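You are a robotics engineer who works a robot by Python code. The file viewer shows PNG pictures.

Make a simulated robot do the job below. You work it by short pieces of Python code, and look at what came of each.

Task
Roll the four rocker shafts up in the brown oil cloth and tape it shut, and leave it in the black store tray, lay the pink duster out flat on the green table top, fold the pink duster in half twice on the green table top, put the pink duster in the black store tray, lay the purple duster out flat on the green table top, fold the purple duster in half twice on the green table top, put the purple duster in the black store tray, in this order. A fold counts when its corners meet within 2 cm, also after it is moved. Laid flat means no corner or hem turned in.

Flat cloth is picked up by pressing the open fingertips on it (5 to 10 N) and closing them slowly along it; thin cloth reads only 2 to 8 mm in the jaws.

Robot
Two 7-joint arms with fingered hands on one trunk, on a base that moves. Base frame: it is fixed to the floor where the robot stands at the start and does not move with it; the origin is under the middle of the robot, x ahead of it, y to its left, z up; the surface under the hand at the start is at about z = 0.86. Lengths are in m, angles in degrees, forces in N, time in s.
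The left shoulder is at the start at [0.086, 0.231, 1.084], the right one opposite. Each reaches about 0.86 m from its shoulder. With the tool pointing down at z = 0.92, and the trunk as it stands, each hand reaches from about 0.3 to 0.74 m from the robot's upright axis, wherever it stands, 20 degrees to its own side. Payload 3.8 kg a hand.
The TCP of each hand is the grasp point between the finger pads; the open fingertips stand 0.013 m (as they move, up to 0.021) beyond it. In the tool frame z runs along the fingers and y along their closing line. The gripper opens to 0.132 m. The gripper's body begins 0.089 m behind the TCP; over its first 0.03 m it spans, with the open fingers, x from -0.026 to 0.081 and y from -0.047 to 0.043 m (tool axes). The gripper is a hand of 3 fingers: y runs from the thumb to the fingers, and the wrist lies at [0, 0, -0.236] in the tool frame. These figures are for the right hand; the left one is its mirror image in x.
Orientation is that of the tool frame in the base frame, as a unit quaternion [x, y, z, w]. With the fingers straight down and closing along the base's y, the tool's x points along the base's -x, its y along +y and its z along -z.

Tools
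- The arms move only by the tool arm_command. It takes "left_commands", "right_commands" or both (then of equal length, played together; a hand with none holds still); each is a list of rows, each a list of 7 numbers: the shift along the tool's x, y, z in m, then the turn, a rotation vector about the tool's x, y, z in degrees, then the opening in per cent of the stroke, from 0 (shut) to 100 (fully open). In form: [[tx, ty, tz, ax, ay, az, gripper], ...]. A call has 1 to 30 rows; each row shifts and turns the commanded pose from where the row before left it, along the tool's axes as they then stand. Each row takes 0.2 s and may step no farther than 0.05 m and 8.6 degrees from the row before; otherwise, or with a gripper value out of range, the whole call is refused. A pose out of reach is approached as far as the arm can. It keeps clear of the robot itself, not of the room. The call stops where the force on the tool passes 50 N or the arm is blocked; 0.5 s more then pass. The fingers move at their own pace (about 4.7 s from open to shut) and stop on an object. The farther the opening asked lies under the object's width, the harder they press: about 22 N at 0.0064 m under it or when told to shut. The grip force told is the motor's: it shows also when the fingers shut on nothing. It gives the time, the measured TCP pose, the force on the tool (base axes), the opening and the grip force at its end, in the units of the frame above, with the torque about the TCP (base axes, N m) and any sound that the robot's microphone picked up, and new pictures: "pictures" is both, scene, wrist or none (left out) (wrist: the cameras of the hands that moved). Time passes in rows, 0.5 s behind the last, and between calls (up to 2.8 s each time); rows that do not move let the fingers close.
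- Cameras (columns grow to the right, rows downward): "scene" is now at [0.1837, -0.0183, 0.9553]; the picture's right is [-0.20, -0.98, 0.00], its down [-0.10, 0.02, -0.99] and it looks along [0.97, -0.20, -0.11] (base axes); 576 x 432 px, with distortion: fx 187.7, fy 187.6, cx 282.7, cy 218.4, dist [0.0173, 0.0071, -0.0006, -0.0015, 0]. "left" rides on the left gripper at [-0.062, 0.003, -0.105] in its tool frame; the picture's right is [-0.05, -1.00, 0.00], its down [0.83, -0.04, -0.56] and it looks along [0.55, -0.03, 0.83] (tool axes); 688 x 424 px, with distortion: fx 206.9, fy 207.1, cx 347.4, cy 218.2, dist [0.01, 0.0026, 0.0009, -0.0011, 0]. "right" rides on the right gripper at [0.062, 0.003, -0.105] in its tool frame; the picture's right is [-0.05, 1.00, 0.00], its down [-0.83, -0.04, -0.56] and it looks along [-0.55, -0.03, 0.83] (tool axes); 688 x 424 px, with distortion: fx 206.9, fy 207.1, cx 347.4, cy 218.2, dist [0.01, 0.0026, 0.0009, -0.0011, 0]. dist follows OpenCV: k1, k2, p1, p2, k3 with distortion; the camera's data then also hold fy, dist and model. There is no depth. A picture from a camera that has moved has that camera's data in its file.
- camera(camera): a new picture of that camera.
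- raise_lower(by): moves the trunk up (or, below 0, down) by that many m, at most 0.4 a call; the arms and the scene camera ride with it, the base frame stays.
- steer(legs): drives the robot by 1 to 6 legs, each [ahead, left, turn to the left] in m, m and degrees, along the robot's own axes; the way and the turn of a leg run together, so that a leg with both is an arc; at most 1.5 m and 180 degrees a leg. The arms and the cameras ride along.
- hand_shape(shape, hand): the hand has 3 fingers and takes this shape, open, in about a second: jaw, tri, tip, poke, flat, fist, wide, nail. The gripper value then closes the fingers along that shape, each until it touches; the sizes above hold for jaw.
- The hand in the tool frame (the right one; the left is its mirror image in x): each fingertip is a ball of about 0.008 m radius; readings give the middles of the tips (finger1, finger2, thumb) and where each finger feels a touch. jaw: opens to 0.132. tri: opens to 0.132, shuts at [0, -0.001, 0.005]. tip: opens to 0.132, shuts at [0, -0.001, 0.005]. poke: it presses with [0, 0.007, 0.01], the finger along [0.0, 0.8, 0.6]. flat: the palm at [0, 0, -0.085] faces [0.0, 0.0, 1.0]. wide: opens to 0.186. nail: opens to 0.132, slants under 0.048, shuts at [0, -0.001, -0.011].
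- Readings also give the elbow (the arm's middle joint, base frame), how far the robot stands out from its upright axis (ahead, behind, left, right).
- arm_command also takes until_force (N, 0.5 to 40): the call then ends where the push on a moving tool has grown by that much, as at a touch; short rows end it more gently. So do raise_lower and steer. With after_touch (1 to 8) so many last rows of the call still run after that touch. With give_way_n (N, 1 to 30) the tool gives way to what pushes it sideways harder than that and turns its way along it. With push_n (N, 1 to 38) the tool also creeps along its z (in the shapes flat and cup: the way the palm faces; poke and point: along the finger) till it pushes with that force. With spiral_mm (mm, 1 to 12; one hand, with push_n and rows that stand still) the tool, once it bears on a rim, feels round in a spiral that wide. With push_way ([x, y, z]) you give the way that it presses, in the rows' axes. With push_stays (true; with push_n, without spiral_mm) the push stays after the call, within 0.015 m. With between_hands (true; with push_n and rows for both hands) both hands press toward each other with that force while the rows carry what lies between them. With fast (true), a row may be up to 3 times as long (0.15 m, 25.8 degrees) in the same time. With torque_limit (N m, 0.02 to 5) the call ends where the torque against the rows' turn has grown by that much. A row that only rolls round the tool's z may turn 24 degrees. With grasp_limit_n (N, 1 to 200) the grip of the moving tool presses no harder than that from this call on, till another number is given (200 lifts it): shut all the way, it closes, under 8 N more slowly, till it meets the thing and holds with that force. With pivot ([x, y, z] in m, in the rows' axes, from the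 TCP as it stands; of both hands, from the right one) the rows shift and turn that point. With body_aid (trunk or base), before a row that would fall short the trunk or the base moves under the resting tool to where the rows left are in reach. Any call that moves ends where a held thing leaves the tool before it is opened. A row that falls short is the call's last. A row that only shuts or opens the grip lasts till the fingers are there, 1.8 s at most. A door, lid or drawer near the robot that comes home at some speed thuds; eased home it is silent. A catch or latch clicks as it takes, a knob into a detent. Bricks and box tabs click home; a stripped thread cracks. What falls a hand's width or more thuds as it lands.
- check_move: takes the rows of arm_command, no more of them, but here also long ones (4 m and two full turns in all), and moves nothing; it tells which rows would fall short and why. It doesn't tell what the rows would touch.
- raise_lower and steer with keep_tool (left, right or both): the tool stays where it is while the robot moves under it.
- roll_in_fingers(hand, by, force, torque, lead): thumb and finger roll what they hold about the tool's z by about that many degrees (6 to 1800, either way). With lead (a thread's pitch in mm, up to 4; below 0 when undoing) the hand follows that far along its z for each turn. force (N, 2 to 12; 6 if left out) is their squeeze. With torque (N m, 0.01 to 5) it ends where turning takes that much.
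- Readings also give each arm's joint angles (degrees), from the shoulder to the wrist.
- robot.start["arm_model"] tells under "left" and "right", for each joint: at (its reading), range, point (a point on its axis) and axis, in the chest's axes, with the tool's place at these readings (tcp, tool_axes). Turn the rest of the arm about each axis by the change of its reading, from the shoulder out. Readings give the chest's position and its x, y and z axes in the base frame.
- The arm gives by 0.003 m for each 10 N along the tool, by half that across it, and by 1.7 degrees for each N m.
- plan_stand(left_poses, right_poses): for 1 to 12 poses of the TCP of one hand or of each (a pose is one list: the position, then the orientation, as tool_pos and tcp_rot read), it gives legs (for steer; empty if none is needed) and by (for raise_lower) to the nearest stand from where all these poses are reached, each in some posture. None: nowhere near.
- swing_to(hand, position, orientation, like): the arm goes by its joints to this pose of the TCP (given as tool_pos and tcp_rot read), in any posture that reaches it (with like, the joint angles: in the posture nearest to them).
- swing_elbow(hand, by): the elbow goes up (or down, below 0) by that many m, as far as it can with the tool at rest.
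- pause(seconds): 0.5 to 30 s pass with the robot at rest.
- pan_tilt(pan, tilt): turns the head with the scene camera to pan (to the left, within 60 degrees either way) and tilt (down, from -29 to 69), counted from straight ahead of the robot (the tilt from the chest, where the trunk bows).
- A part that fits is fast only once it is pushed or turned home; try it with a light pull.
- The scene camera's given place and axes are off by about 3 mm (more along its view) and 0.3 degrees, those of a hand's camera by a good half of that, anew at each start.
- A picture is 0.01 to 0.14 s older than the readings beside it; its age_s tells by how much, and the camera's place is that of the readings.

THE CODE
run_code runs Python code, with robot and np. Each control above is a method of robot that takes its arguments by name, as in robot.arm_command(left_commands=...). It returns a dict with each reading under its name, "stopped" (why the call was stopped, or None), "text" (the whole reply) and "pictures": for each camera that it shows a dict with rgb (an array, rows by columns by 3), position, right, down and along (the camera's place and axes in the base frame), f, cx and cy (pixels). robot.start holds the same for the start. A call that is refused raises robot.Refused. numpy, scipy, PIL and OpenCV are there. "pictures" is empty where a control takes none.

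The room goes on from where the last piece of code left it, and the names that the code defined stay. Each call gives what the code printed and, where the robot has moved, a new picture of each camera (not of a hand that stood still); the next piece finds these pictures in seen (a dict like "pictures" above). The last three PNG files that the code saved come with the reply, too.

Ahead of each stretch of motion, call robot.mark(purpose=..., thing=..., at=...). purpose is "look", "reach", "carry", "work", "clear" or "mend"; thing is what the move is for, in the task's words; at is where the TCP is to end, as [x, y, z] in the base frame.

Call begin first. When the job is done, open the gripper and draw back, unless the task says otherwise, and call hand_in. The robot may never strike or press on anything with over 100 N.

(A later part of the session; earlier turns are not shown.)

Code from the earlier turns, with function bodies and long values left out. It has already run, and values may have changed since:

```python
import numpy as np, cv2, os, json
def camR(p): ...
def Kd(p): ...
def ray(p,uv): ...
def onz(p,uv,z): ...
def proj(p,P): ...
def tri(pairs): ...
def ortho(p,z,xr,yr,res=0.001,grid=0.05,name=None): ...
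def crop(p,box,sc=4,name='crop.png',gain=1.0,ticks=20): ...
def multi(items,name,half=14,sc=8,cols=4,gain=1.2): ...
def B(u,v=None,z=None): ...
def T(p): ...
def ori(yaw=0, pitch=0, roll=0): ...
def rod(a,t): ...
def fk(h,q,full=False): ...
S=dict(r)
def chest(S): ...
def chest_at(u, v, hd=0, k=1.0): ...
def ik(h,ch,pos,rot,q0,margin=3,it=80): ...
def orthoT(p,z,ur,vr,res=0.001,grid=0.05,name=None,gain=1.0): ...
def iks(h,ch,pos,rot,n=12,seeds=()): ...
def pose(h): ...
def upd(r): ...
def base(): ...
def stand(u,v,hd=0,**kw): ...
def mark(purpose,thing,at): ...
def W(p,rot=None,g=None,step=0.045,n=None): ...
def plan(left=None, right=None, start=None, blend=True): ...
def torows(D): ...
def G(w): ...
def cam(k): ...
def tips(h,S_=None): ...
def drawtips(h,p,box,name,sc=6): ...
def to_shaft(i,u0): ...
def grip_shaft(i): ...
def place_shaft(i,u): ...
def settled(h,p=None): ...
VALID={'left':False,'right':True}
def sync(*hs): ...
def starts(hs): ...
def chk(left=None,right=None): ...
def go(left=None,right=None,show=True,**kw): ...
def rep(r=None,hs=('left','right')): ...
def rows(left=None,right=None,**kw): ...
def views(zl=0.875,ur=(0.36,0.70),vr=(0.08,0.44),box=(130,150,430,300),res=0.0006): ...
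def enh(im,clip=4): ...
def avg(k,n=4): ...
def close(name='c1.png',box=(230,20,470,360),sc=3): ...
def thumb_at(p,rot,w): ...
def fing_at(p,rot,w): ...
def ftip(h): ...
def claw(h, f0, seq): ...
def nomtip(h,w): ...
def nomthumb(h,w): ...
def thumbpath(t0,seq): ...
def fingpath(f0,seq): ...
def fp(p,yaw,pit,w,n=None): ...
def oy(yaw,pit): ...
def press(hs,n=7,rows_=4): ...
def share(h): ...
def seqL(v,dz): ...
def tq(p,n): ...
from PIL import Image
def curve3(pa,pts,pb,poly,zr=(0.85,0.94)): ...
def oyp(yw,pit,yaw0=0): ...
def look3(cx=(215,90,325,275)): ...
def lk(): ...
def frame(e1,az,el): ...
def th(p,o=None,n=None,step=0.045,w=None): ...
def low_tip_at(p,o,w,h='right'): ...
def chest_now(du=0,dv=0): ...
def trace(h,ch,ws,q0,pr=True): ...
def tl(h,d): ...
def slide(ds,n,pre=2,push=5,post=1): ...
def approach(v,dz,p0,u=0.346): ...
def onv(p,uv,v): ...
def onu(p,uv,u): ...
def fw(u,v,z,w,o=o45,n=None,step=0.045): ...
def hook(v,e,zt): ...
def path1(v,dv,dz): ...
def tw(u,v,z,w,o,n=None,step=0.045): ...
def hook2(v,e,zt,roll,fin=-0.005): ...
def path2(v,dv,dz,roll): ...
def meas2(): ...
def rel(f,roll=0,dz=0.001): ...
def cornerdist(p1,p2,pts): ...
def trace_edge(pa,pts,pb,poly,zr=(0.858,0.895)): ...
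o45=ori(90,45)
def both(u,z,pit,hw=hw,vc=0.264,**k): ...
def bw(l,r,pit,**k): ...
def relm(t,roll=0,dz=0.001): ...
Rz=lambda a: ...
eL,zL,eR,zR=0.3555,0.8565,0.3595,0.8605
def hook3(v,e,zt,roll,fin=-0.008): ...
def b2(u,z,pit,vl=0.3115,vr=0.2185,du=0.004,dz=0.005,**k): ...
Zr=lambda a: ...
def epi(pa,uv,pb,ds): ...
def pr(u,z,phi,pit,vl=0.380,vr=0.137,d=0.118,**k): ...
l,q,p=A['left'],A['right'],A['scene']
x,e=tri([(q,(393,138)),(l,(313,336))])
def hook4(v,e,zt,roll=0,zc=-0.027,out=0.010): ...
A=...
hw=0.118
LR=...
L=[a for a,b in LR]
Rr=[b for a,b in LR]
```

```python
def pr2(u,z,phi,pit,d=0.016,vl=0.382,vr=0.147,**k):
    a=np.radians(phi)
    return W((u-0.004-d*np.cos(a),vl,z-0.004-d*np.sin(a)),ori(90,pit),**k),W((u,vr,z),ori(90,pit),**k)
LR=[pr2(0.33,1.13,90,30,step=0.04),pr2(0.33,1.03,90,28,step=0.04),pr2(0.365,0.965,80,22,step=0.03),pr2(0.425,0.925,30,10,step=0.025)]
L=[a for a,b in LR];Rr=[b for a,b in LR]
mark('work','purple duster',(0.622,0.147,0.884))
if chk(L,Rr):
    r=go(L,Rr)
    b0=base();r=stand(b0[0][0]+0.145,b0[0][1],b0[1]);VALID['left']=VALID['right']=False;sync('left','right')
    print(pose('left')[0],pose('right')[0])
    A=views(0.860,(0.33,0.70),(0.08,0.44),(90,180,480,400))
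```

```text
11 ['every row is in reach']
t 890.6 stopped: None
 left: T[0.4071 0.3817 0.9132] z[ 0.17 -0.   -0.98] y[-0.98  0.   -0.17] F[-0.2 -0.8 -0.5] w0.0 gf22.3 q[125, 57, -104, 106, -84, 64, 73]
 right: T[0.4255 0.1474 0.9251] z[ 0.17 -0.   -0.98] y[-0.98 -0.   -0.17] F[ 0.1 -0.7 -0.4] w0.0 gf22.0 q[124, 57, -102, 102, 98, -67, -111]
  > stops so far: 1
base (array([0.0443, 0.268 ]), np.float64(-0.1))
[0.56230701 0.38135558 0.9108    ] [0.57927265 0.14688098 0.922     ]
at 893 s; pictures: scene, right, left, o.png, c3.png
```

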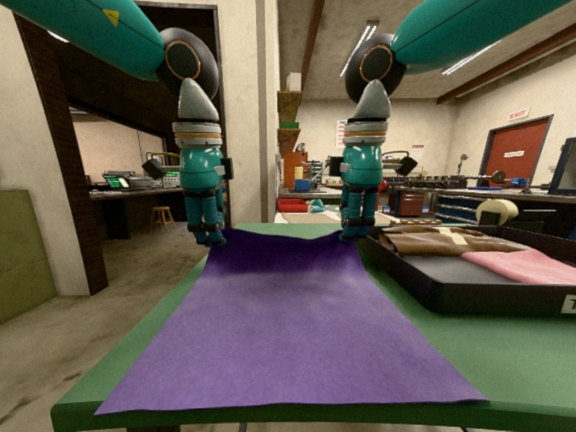

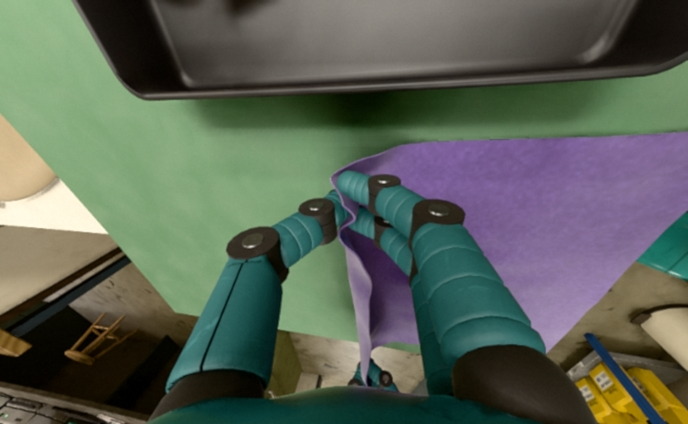

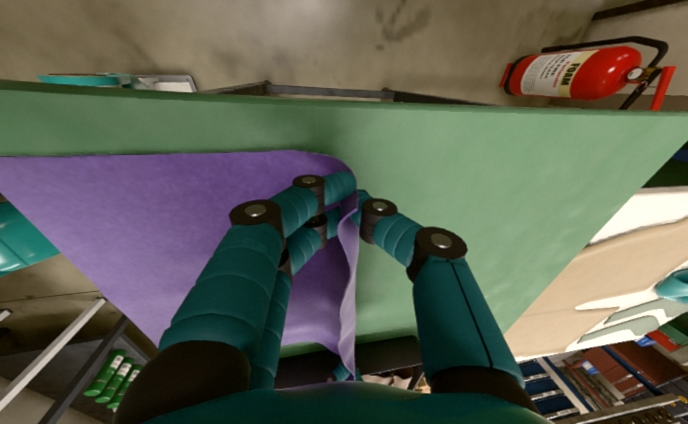

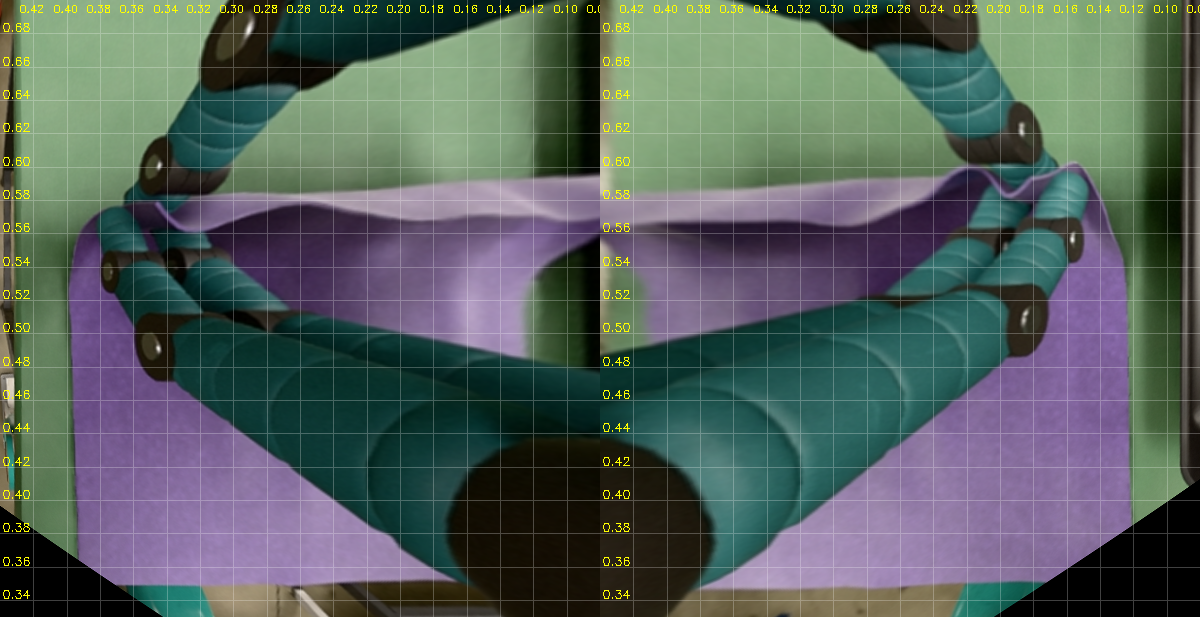

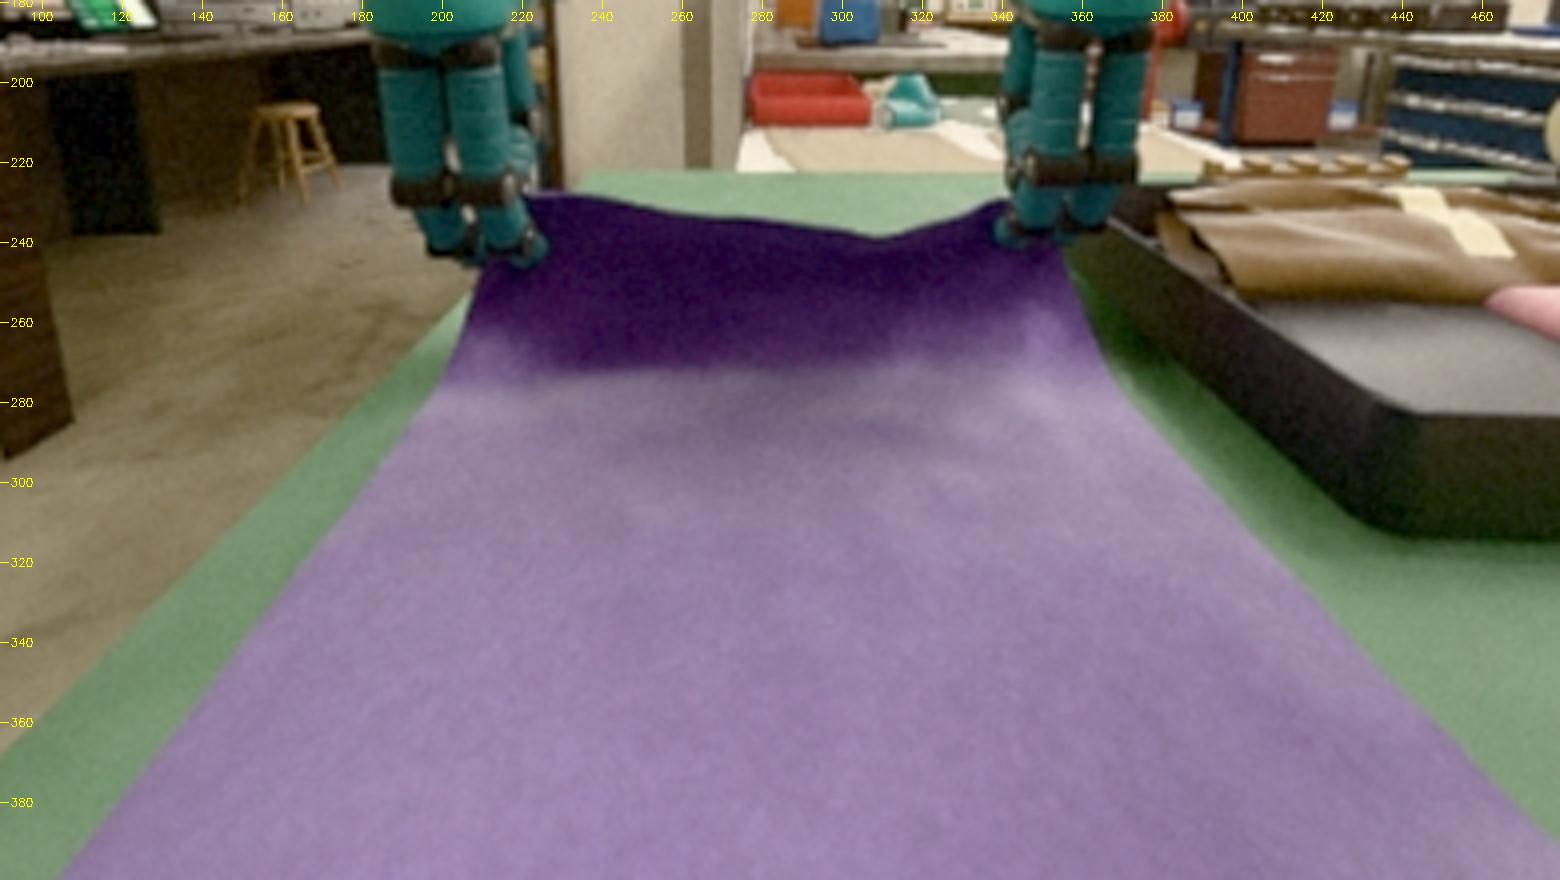

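```python
LR=[bw((0.592,0.381,0.897),(0.609,0.147,0.903),-4,n=4),bw((0.611,0.381,0.878),(0.627,0.147,0.882),-16,n=4)]
L=[a for a,b in LR];Rr=[b for a,b in LR]
if chk(L,Rr):
    r=go(L,Rr)
    p=cam('scene');Image.fromarray(p['rgb']).resize((1152,864)).save('c1.png')
    print(T(onz(p,(283,395),0.854)))
```

```text
8 ['every row is in reach']
t 895.6 stopped: None
 left: T[0.6071 0.3807 0.8806] z[-0.27  0.   -0.96] y[-0.96  0.    0.27] F[-0.  -0.5 -0.3] w0.0 gf22.4 q[114, 38, -99, 59, -60, 87, 40]
 right: T[0.6232 0.1469 0.8848] z[-0.27 -0.   -0.96] y[-0.96 -0.01  0.27] F[ 0.3 -0.   0. ] w0.0 gf22.0 q[113, 36, -97, 52, 118, -90, -145]
  > stops so far: 1
[0.35928403 0.26645048 0.854     ]
at 896 s; pictures: scene, right, left, c1.png
```

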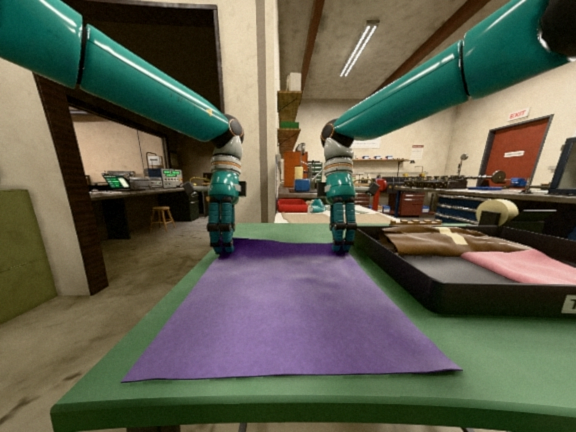

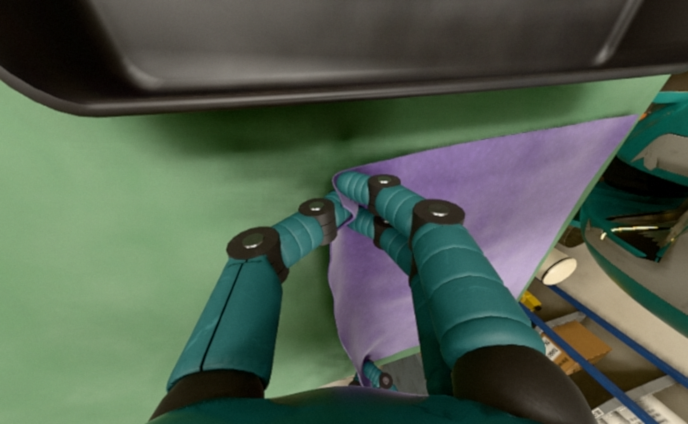

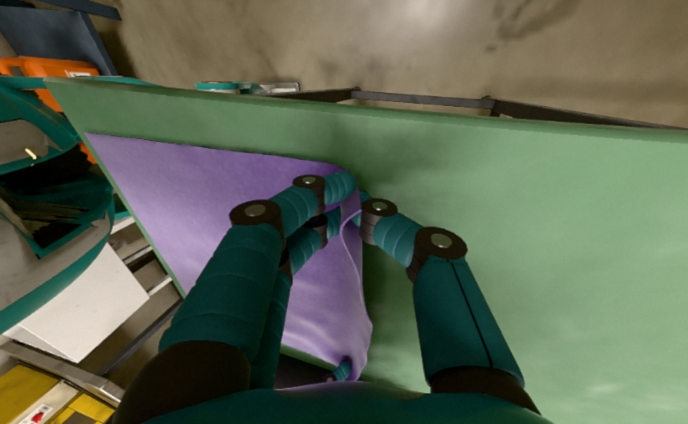

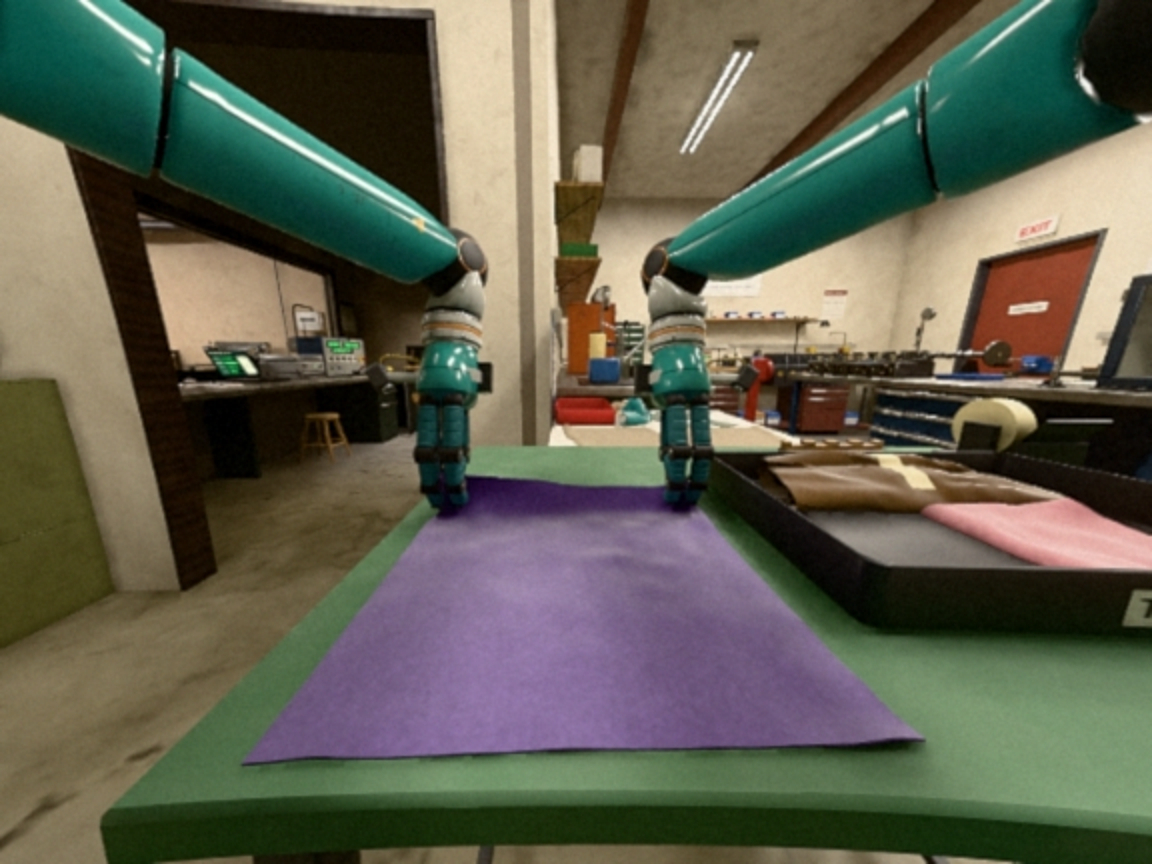

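```python
sync('left','right')
fL=ftip('left')[0]+[0.002,0,-0.001];fR=ftip('right')[0]+[0.002,0,-0.001]
L=rel(fL)+[W((0.628,0.381,0.92),ori(90,0),None,n=2),W((0.555,0.365,0.965),ori(90,0),G(0.05))]
Rr=rel(fR)+[W((0.644,0.147,0.924),ori(90,0),None,n=2),W((0.559,0.160,0.969),ori(90,0),G(0.05))]
mark('clear','purple duster',(0.559,0.16,0.969))
if chk(L,Rr):
    r=go(L,Rr)
    robot.pause(seconds=1.5)
    A=views(0.859,(0.35,0.69),(0.08,0.44),(100,200,480,400))
```

```text
14 ['every row is in reach']
t 899.7 stopped: None
 left: T[0.5554 0.3645 0.9644] z[-0.01 -0.   -1.  ] y[-1.   -0.    0.01] F[ 0.3 -0.4 -0.6] w0.0496 gf0.0 q[128, 53, -99, 94, -68, 76, 62]
 right: T[0.5595 0.1601 0.9693] z[-0. -0. -1.] y[-1.    0.01  0.  ] F[ 0.3 -0.4  0. ] w0.0496 gf0.0 q[128, 54, -100, 94, 113, -77, -119]
  > stops so far: 1
at 901 s; pictures: scene, right, left, o.png, c3.png
```

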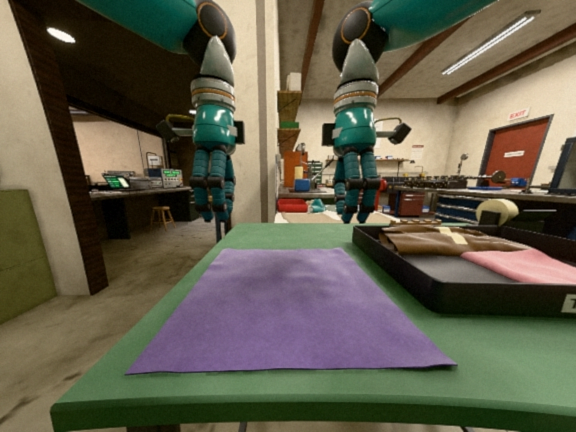

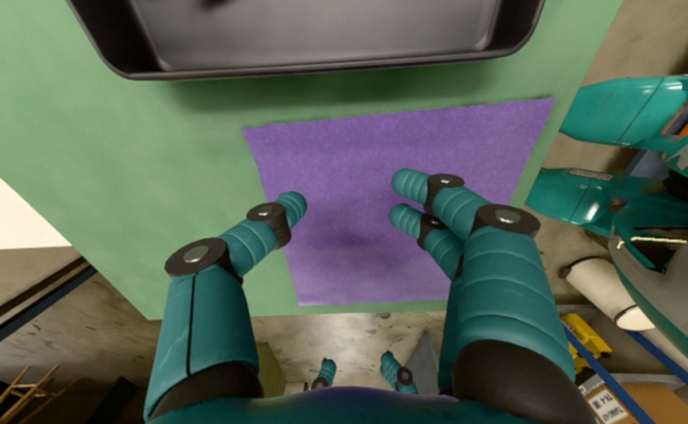

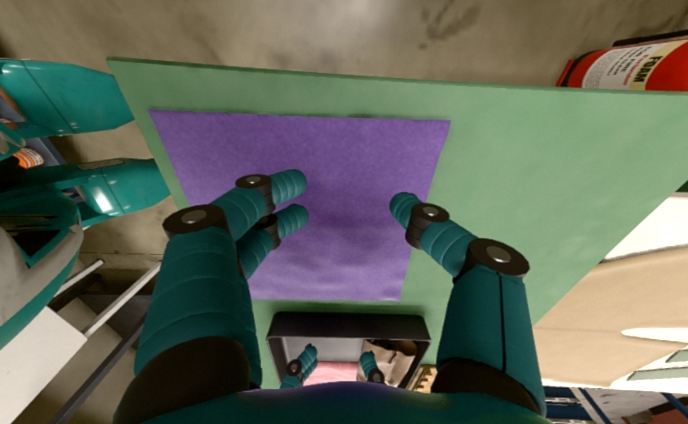

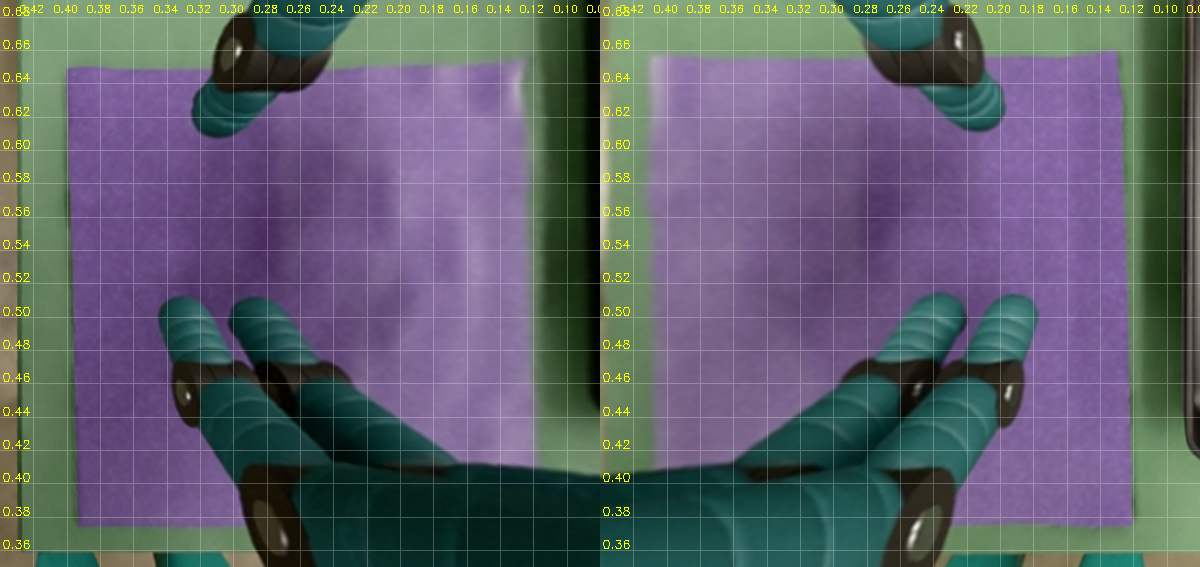

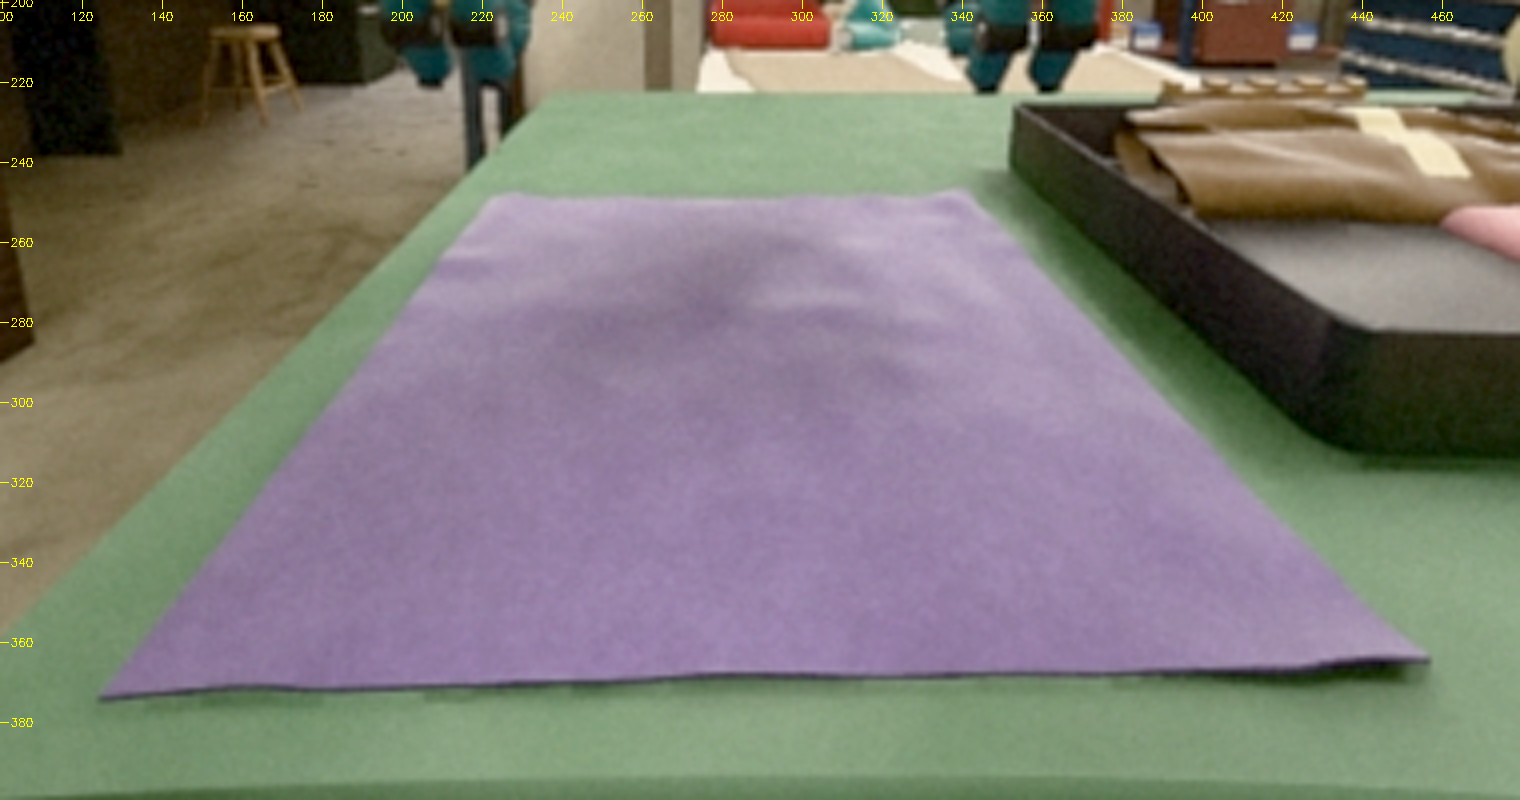

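```python
mark('reach','purple duster',(0.452,0.17,0.876))
r=stand(-0.120,0.262);VALID['left']=VALID['right']=False;sync('left','right')
L=[W((0.440,0.350,0.90),ori(90,0),G(0.04),step=0.025),W((0.448,0.348,0.875),ori(90,0),G(0.04),n=3)]
Rr=[W((0.444,0.168,0.904),ori(90,0),G(0.04),step=0.025),W((0.452,0.170,0.879),ori(90,0),G(0.04),n=3)]
if chk(L,Rr):
    r=go(L,Rr)
    mark('work','purple duster',(0.414,0.17,0.874))
    r=slide({'left':(-0.040,0.001),'right':(-0.038,0.001)},6,pre=4,push=4)
    A=views(0.859,(0.30,0.64),(0.08,0.44),(150,200,420,340))
```

```text
base (array([-0.1211,  0.2632]), np.float64(-0.1))
7 ['every row is in reach']
t 905.1 stopped: None
 left: T[0.4478 0.3478 0.8754] z[ 0.  0. -1.] y[-1.  0. -0.] F[ 0.1 -0.3 -0.1] w0.0392 gf0.0 q[118, 43, -101, 78, -72, 71, 55]
 right: T[0.4516 0.1697 0.8798] z[ 0. -0. -1.] y[-1. -0. -0.] F[ 0.3 -0.5  0.1] w0.0392 gf0.1 q[118, 43, -101, 76, 109, -71, -127]
  > stops so far: 1
t 907.8 stopped: None
 left: T[0.4077 0.3489 0.8705] z[ 0.  0. -1.] y[-1. -0.  0.] F[ 1.  -0.6  4.7] w0.0411 gf0.1 q[118, 47, -102, 89, -74, 68, 62]
 right: T[0.4136 0.1712 0.8763] z[-0. -0. -1.] y[-1. -0.  0.] F[ 1.3 -0.9  4.7] w0.04 gf0.1 q[118, 46, -101, 87, 106, -70, -119]
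  > stops so far: 1
at 908 s; pictures: scene, right, left, o.png, c3.png
```

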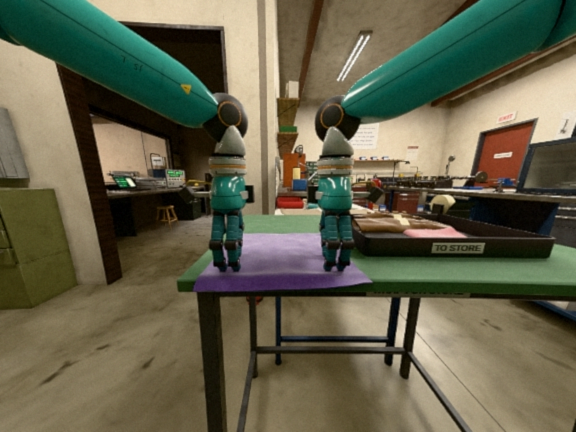

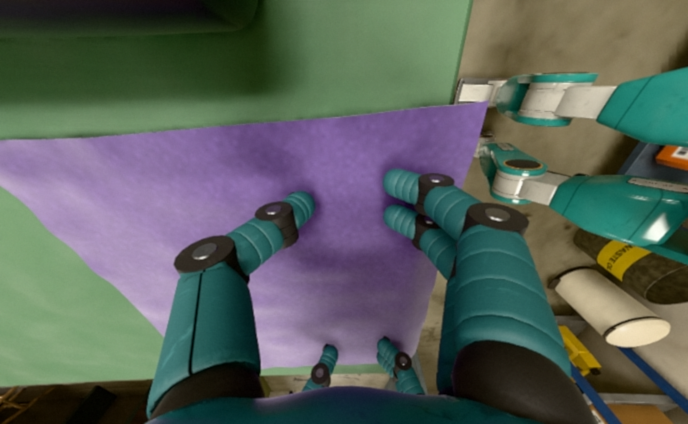

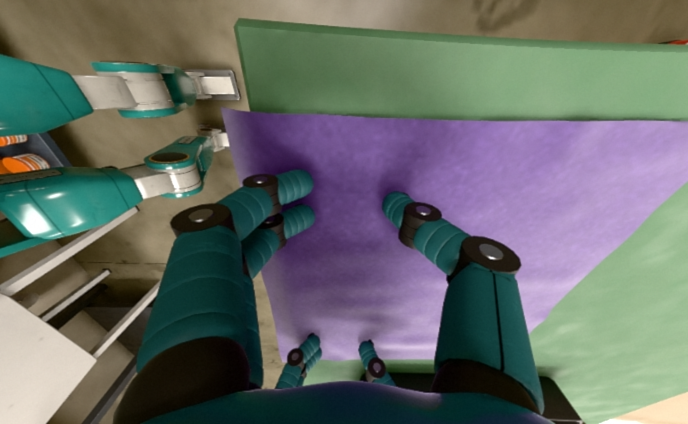

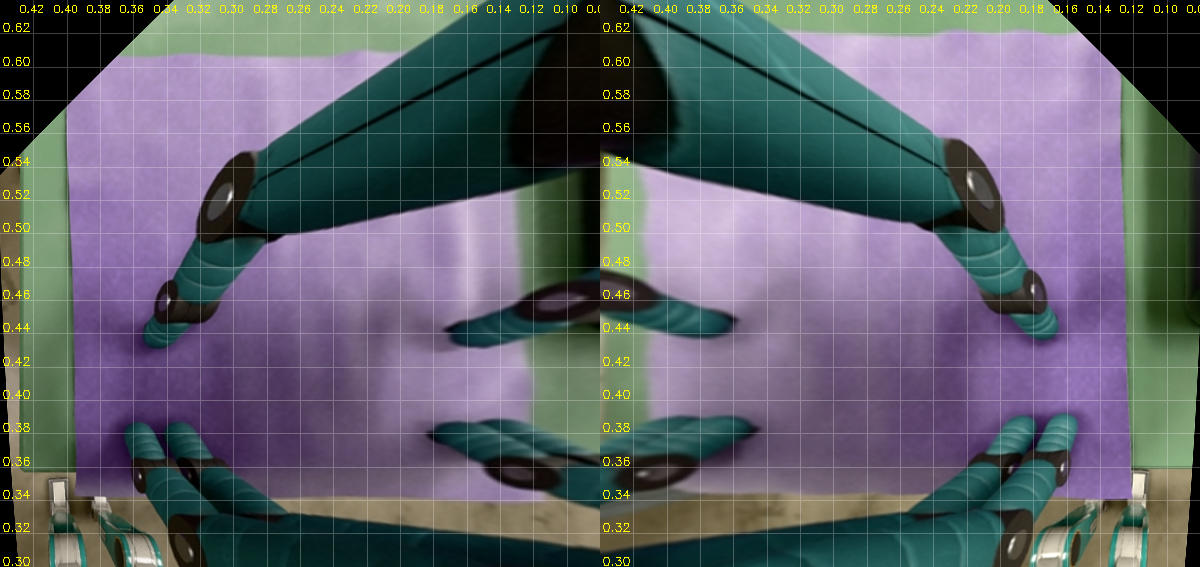

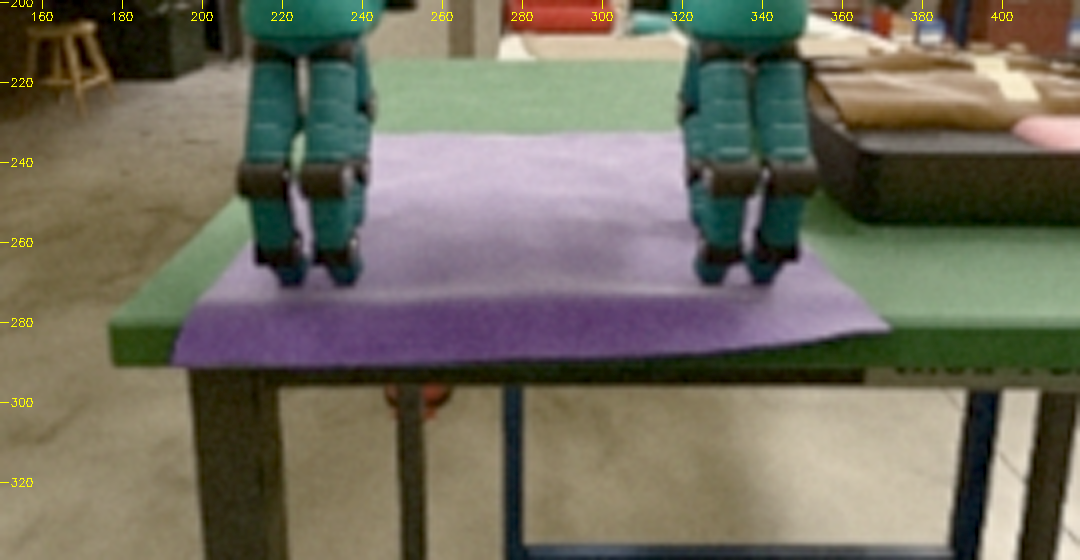

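```python
sync('left','right')
vL,vR=0.375,0.141
L=[W((0.405,0.352,0.90),ori(90,4),G(0.05),n=3),fw(0.335,vL,zL+0.045,0.066,ori(90,28)),fw(eL-0.044,vL,zL+0.012,0.066,o45)]+hook4(vL,eL,zL,0,-0.021,0.003)
Rr=[W((0.411,0.168,0.905),ori(90,4),G(0.05),n=3),fw(0.339,vR,zR+0.045,0.066,ori(90,28)),fw(eR-0.044,vR,zR+0.012,0.066,o45)]+hook4(vR,eR,zR,0,-0.019,0.002)
mark('reach','purple duster',(0.352,vR,0.877))
if chk(L,Rr):
    r=go(L[:3],Rr[:3],show=False)
    r=go(L[3:],Rr[3:])
    A={k:cam(k) for k in('scene','left','right')}
    a=crop(A['left'],(290,135,410,295),5,None,1.5,20);b=crop(A['right'],(290,135,410,295),5,None,1.5,20)
    Image.fromarray(np.hstack([a,b])).save('c1.png');crop(A['scene'],(150,200,420,340),4,'c3.png',1.5,20)
```

```text
31 ['every row is in reach']
t 916.1 stopped: None
 left: T[0.3491 0.376  0.871 ] z[ 0.71 -0.   -0.71] y[-0.71  0.   -0.71] F[-0.2 -0.8 -0.5] w0.0 gf21.5 q[119, 52, -115, 138, -147, 79, 128]
 right: T[0.3525 0.1413 0.8744] z[ 0.71  0.   -0.7 ] y[-0.7   0.   -0.71] F[-1.3 -0.6  0.2] w0.0 gf5.3 q[119, 54, -114, 138, 32, -79, -54]
  > right_touch: [-, [-0.0095, 0.0063, 0.016], -]
  > stops so far: 1
at 916 s; pictures: scene, right, left, c1.png, c3.png
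```

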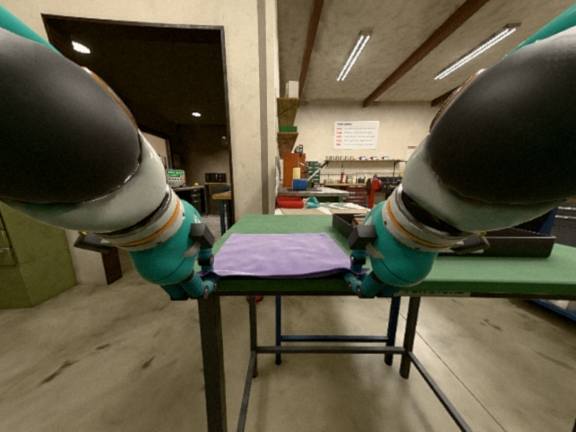

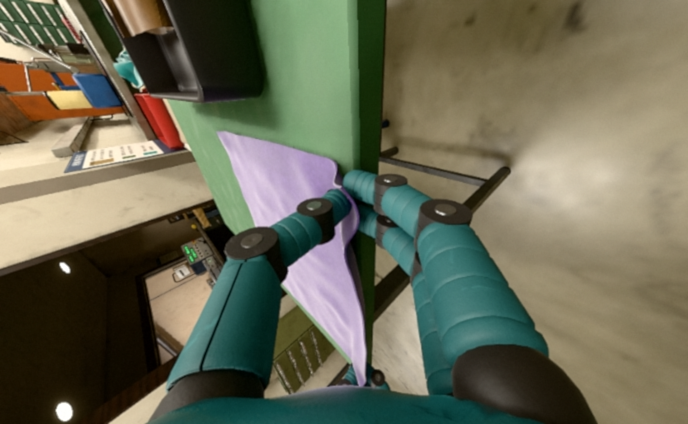

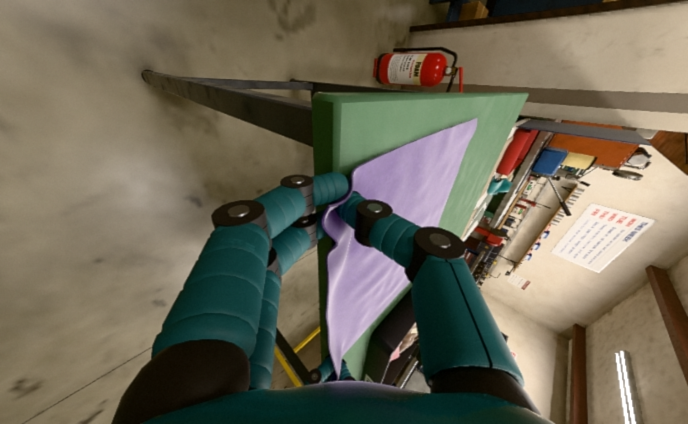

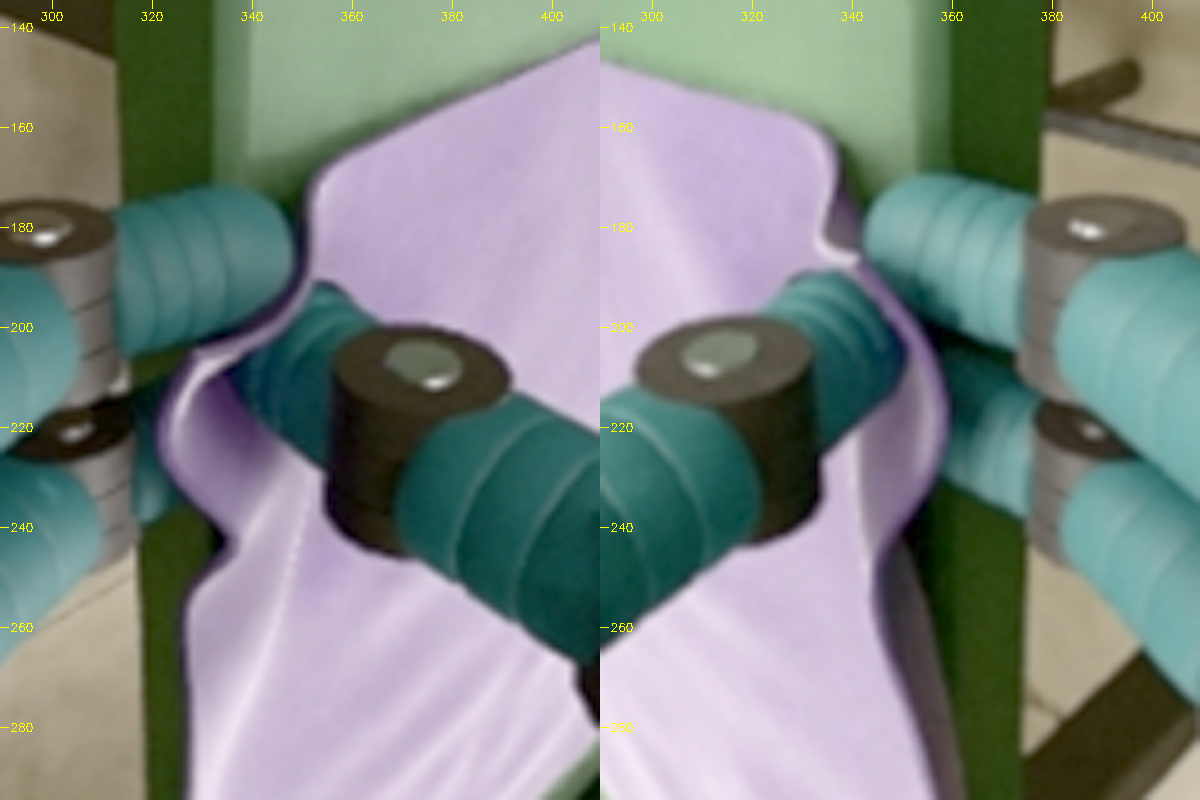

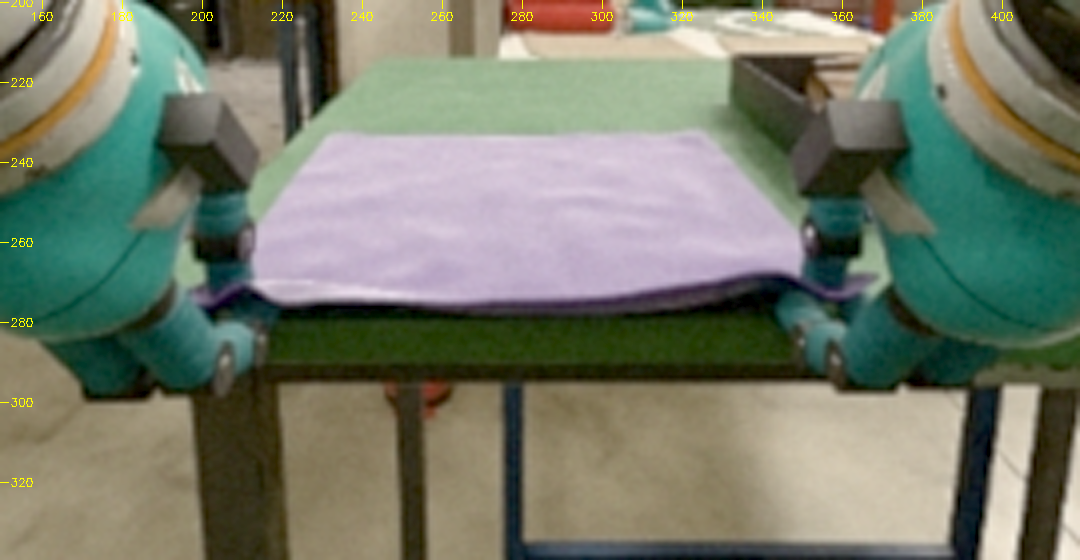

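```python
def b1(u,z,pit,vl=0.378,vr=0.143,du=0.004,dz=0.004,**k):
    return W((u-du,vl,z-dz),ori(90,pit),**k),W((u,vr,z),ori(90,pit),**k)
LR=[b1(0.353,0.888,43,vl=0.376,vr=0.141,n=2),b1(0.368,0.915,32,n=3),b1(0.392,0.943,12,n=4)]
mark('work','purple duster',(0.585,0.147,0.883))
L=[a for a,b in LR];Rr=[b for a,b in LR]
if chk(L,Rr):
    r=go(L,Rr)
    if S['right_grip_force']>3 and not r['stopped']:
        b0=base();r=stand(b0[0][0]+0.108,b0[0][1]+0.003,b0[1]);VALID['left']=VALID['right']=False;sync('left','right')
        print(pose('left')[0],pose('right')[0])
    A=views(0.859,(0.40,0.66),(0.08,0.44),(150,180,420,330))
```

```text
9 ['every row is in reach']
t 918.4 stopped: None
 left: T[0.3885 0.3781 0.9374] z[ 0.2   0.   -0.98] y[-0.98  0.   -0.2 ] F[ 0.2 -0.5 -0.6] w0.0 gf22.5 q[130, 58, -107, 109, -82, 64, 74]
 right: T[0.3926 0.1428 0.9407] z[ 0.21  0.   -0.98] y[-0.98 -0.   -0.21] F[ 0.3 -0.1 -0.3] w0.0 gf21.3 q[129, 58, -105, 108, 97, -65, -107]
  > stops so far: 1
base (array([-0.0154,  0.2632]), np.float64(0.0))
[0.49607886 0.38218133 0.9372    ] [0.50080265 0.14688984 0.941     ]
at 920 s; pictures: scene, right, left, o.png, c3.png
```

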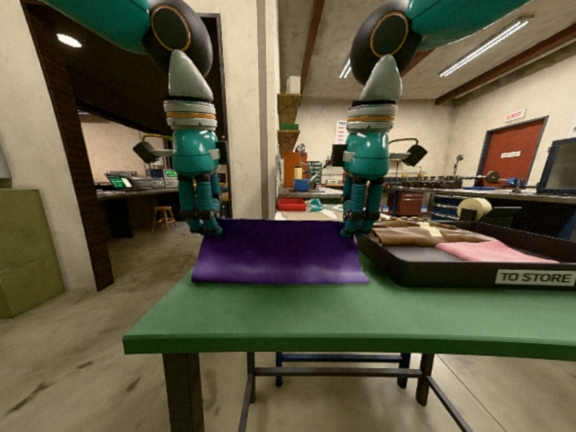

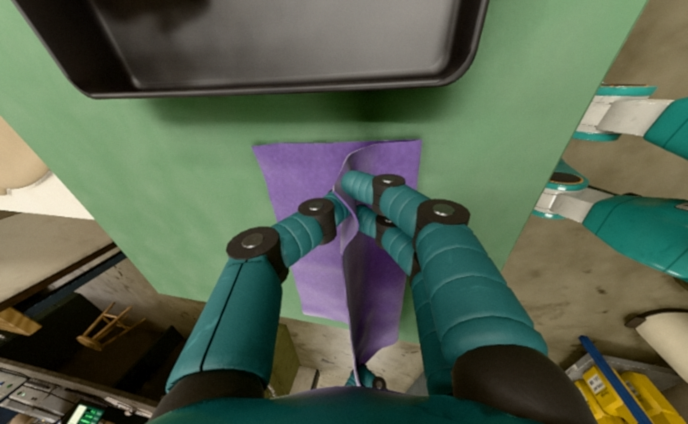

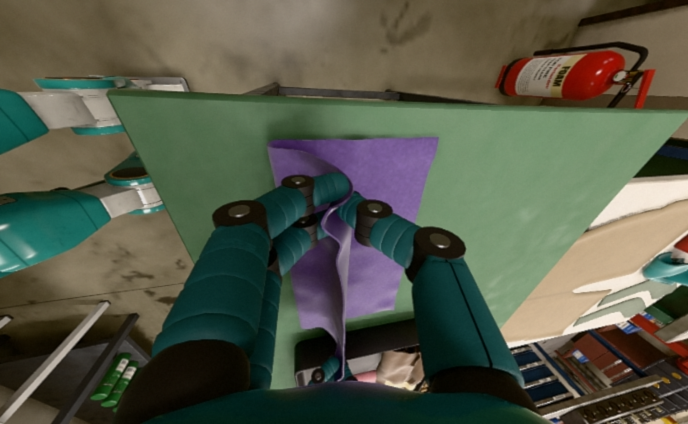

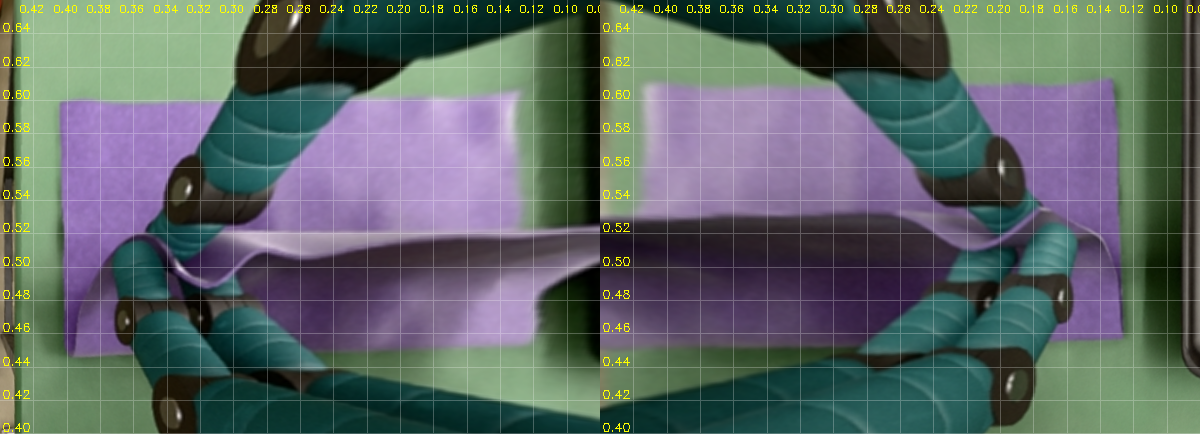

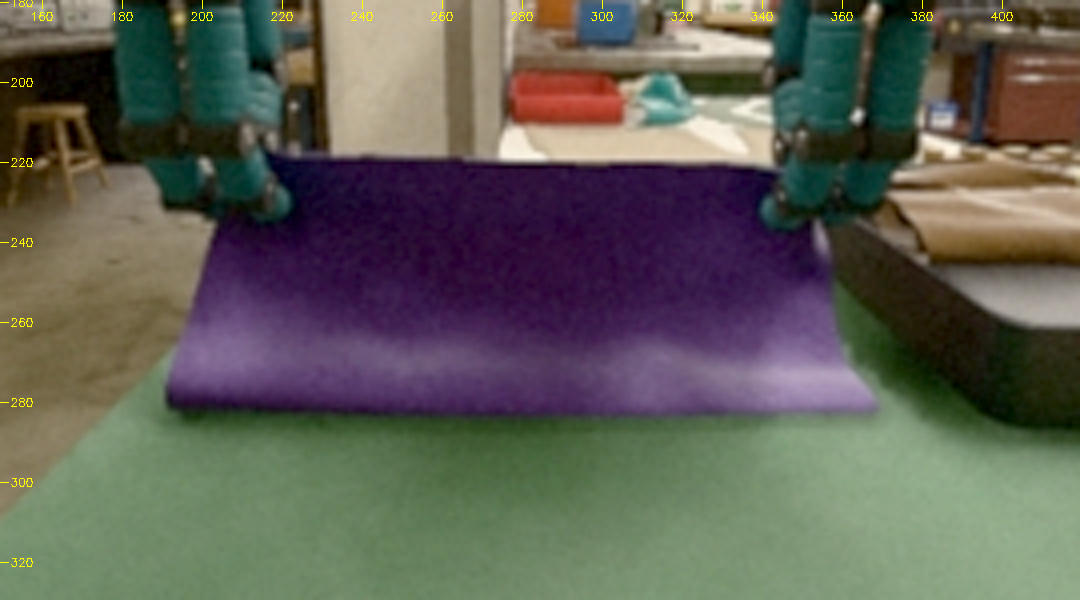

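```python
kw=dict(vl=0.385,vr=0.150,du=0.012)
LR=[b1(0.532,0.932,-3,n=4,**kw),b1(0.556,0.900,-12,n=4,**kw)]
L=[a for a,b in LR];Rr=[b for a,b in LR]
LRf=LR+[b1(0.577,0.882,-15,n=4,**kw)]
if chk([a for a,b in LRf],[b for a,b in LRf]):
    r=go(L,Rr)
    A=views(0.860,(0.42,0.66),(0.08,0.44),(150,180,420,330))
```

```text
12 ['every row is in reach']
t 922.9 stopped: None
 left: T[0.5447 0.3845 0.8959] z[-0.2  -0.   -0.98] y[-0.98  0.    0.2 ] F[ 0.  -1.8 -0.2] w0.0 gf22.0 q[117, 43, -102, 67, -60, 82, 42]
 right: T[0.5561 0.1496 0.8995] z[-0.21  0.   -0.98] y[-0.98 -0.    0.21] F[ 0.2  1.2 -0.2] w0.0 gf22.4 q[117, 40, -101, 62, 120, -84, -140]
  > stops so far: 1
at 923 s; pictures: scene, right, left, o.png, c3.png
```

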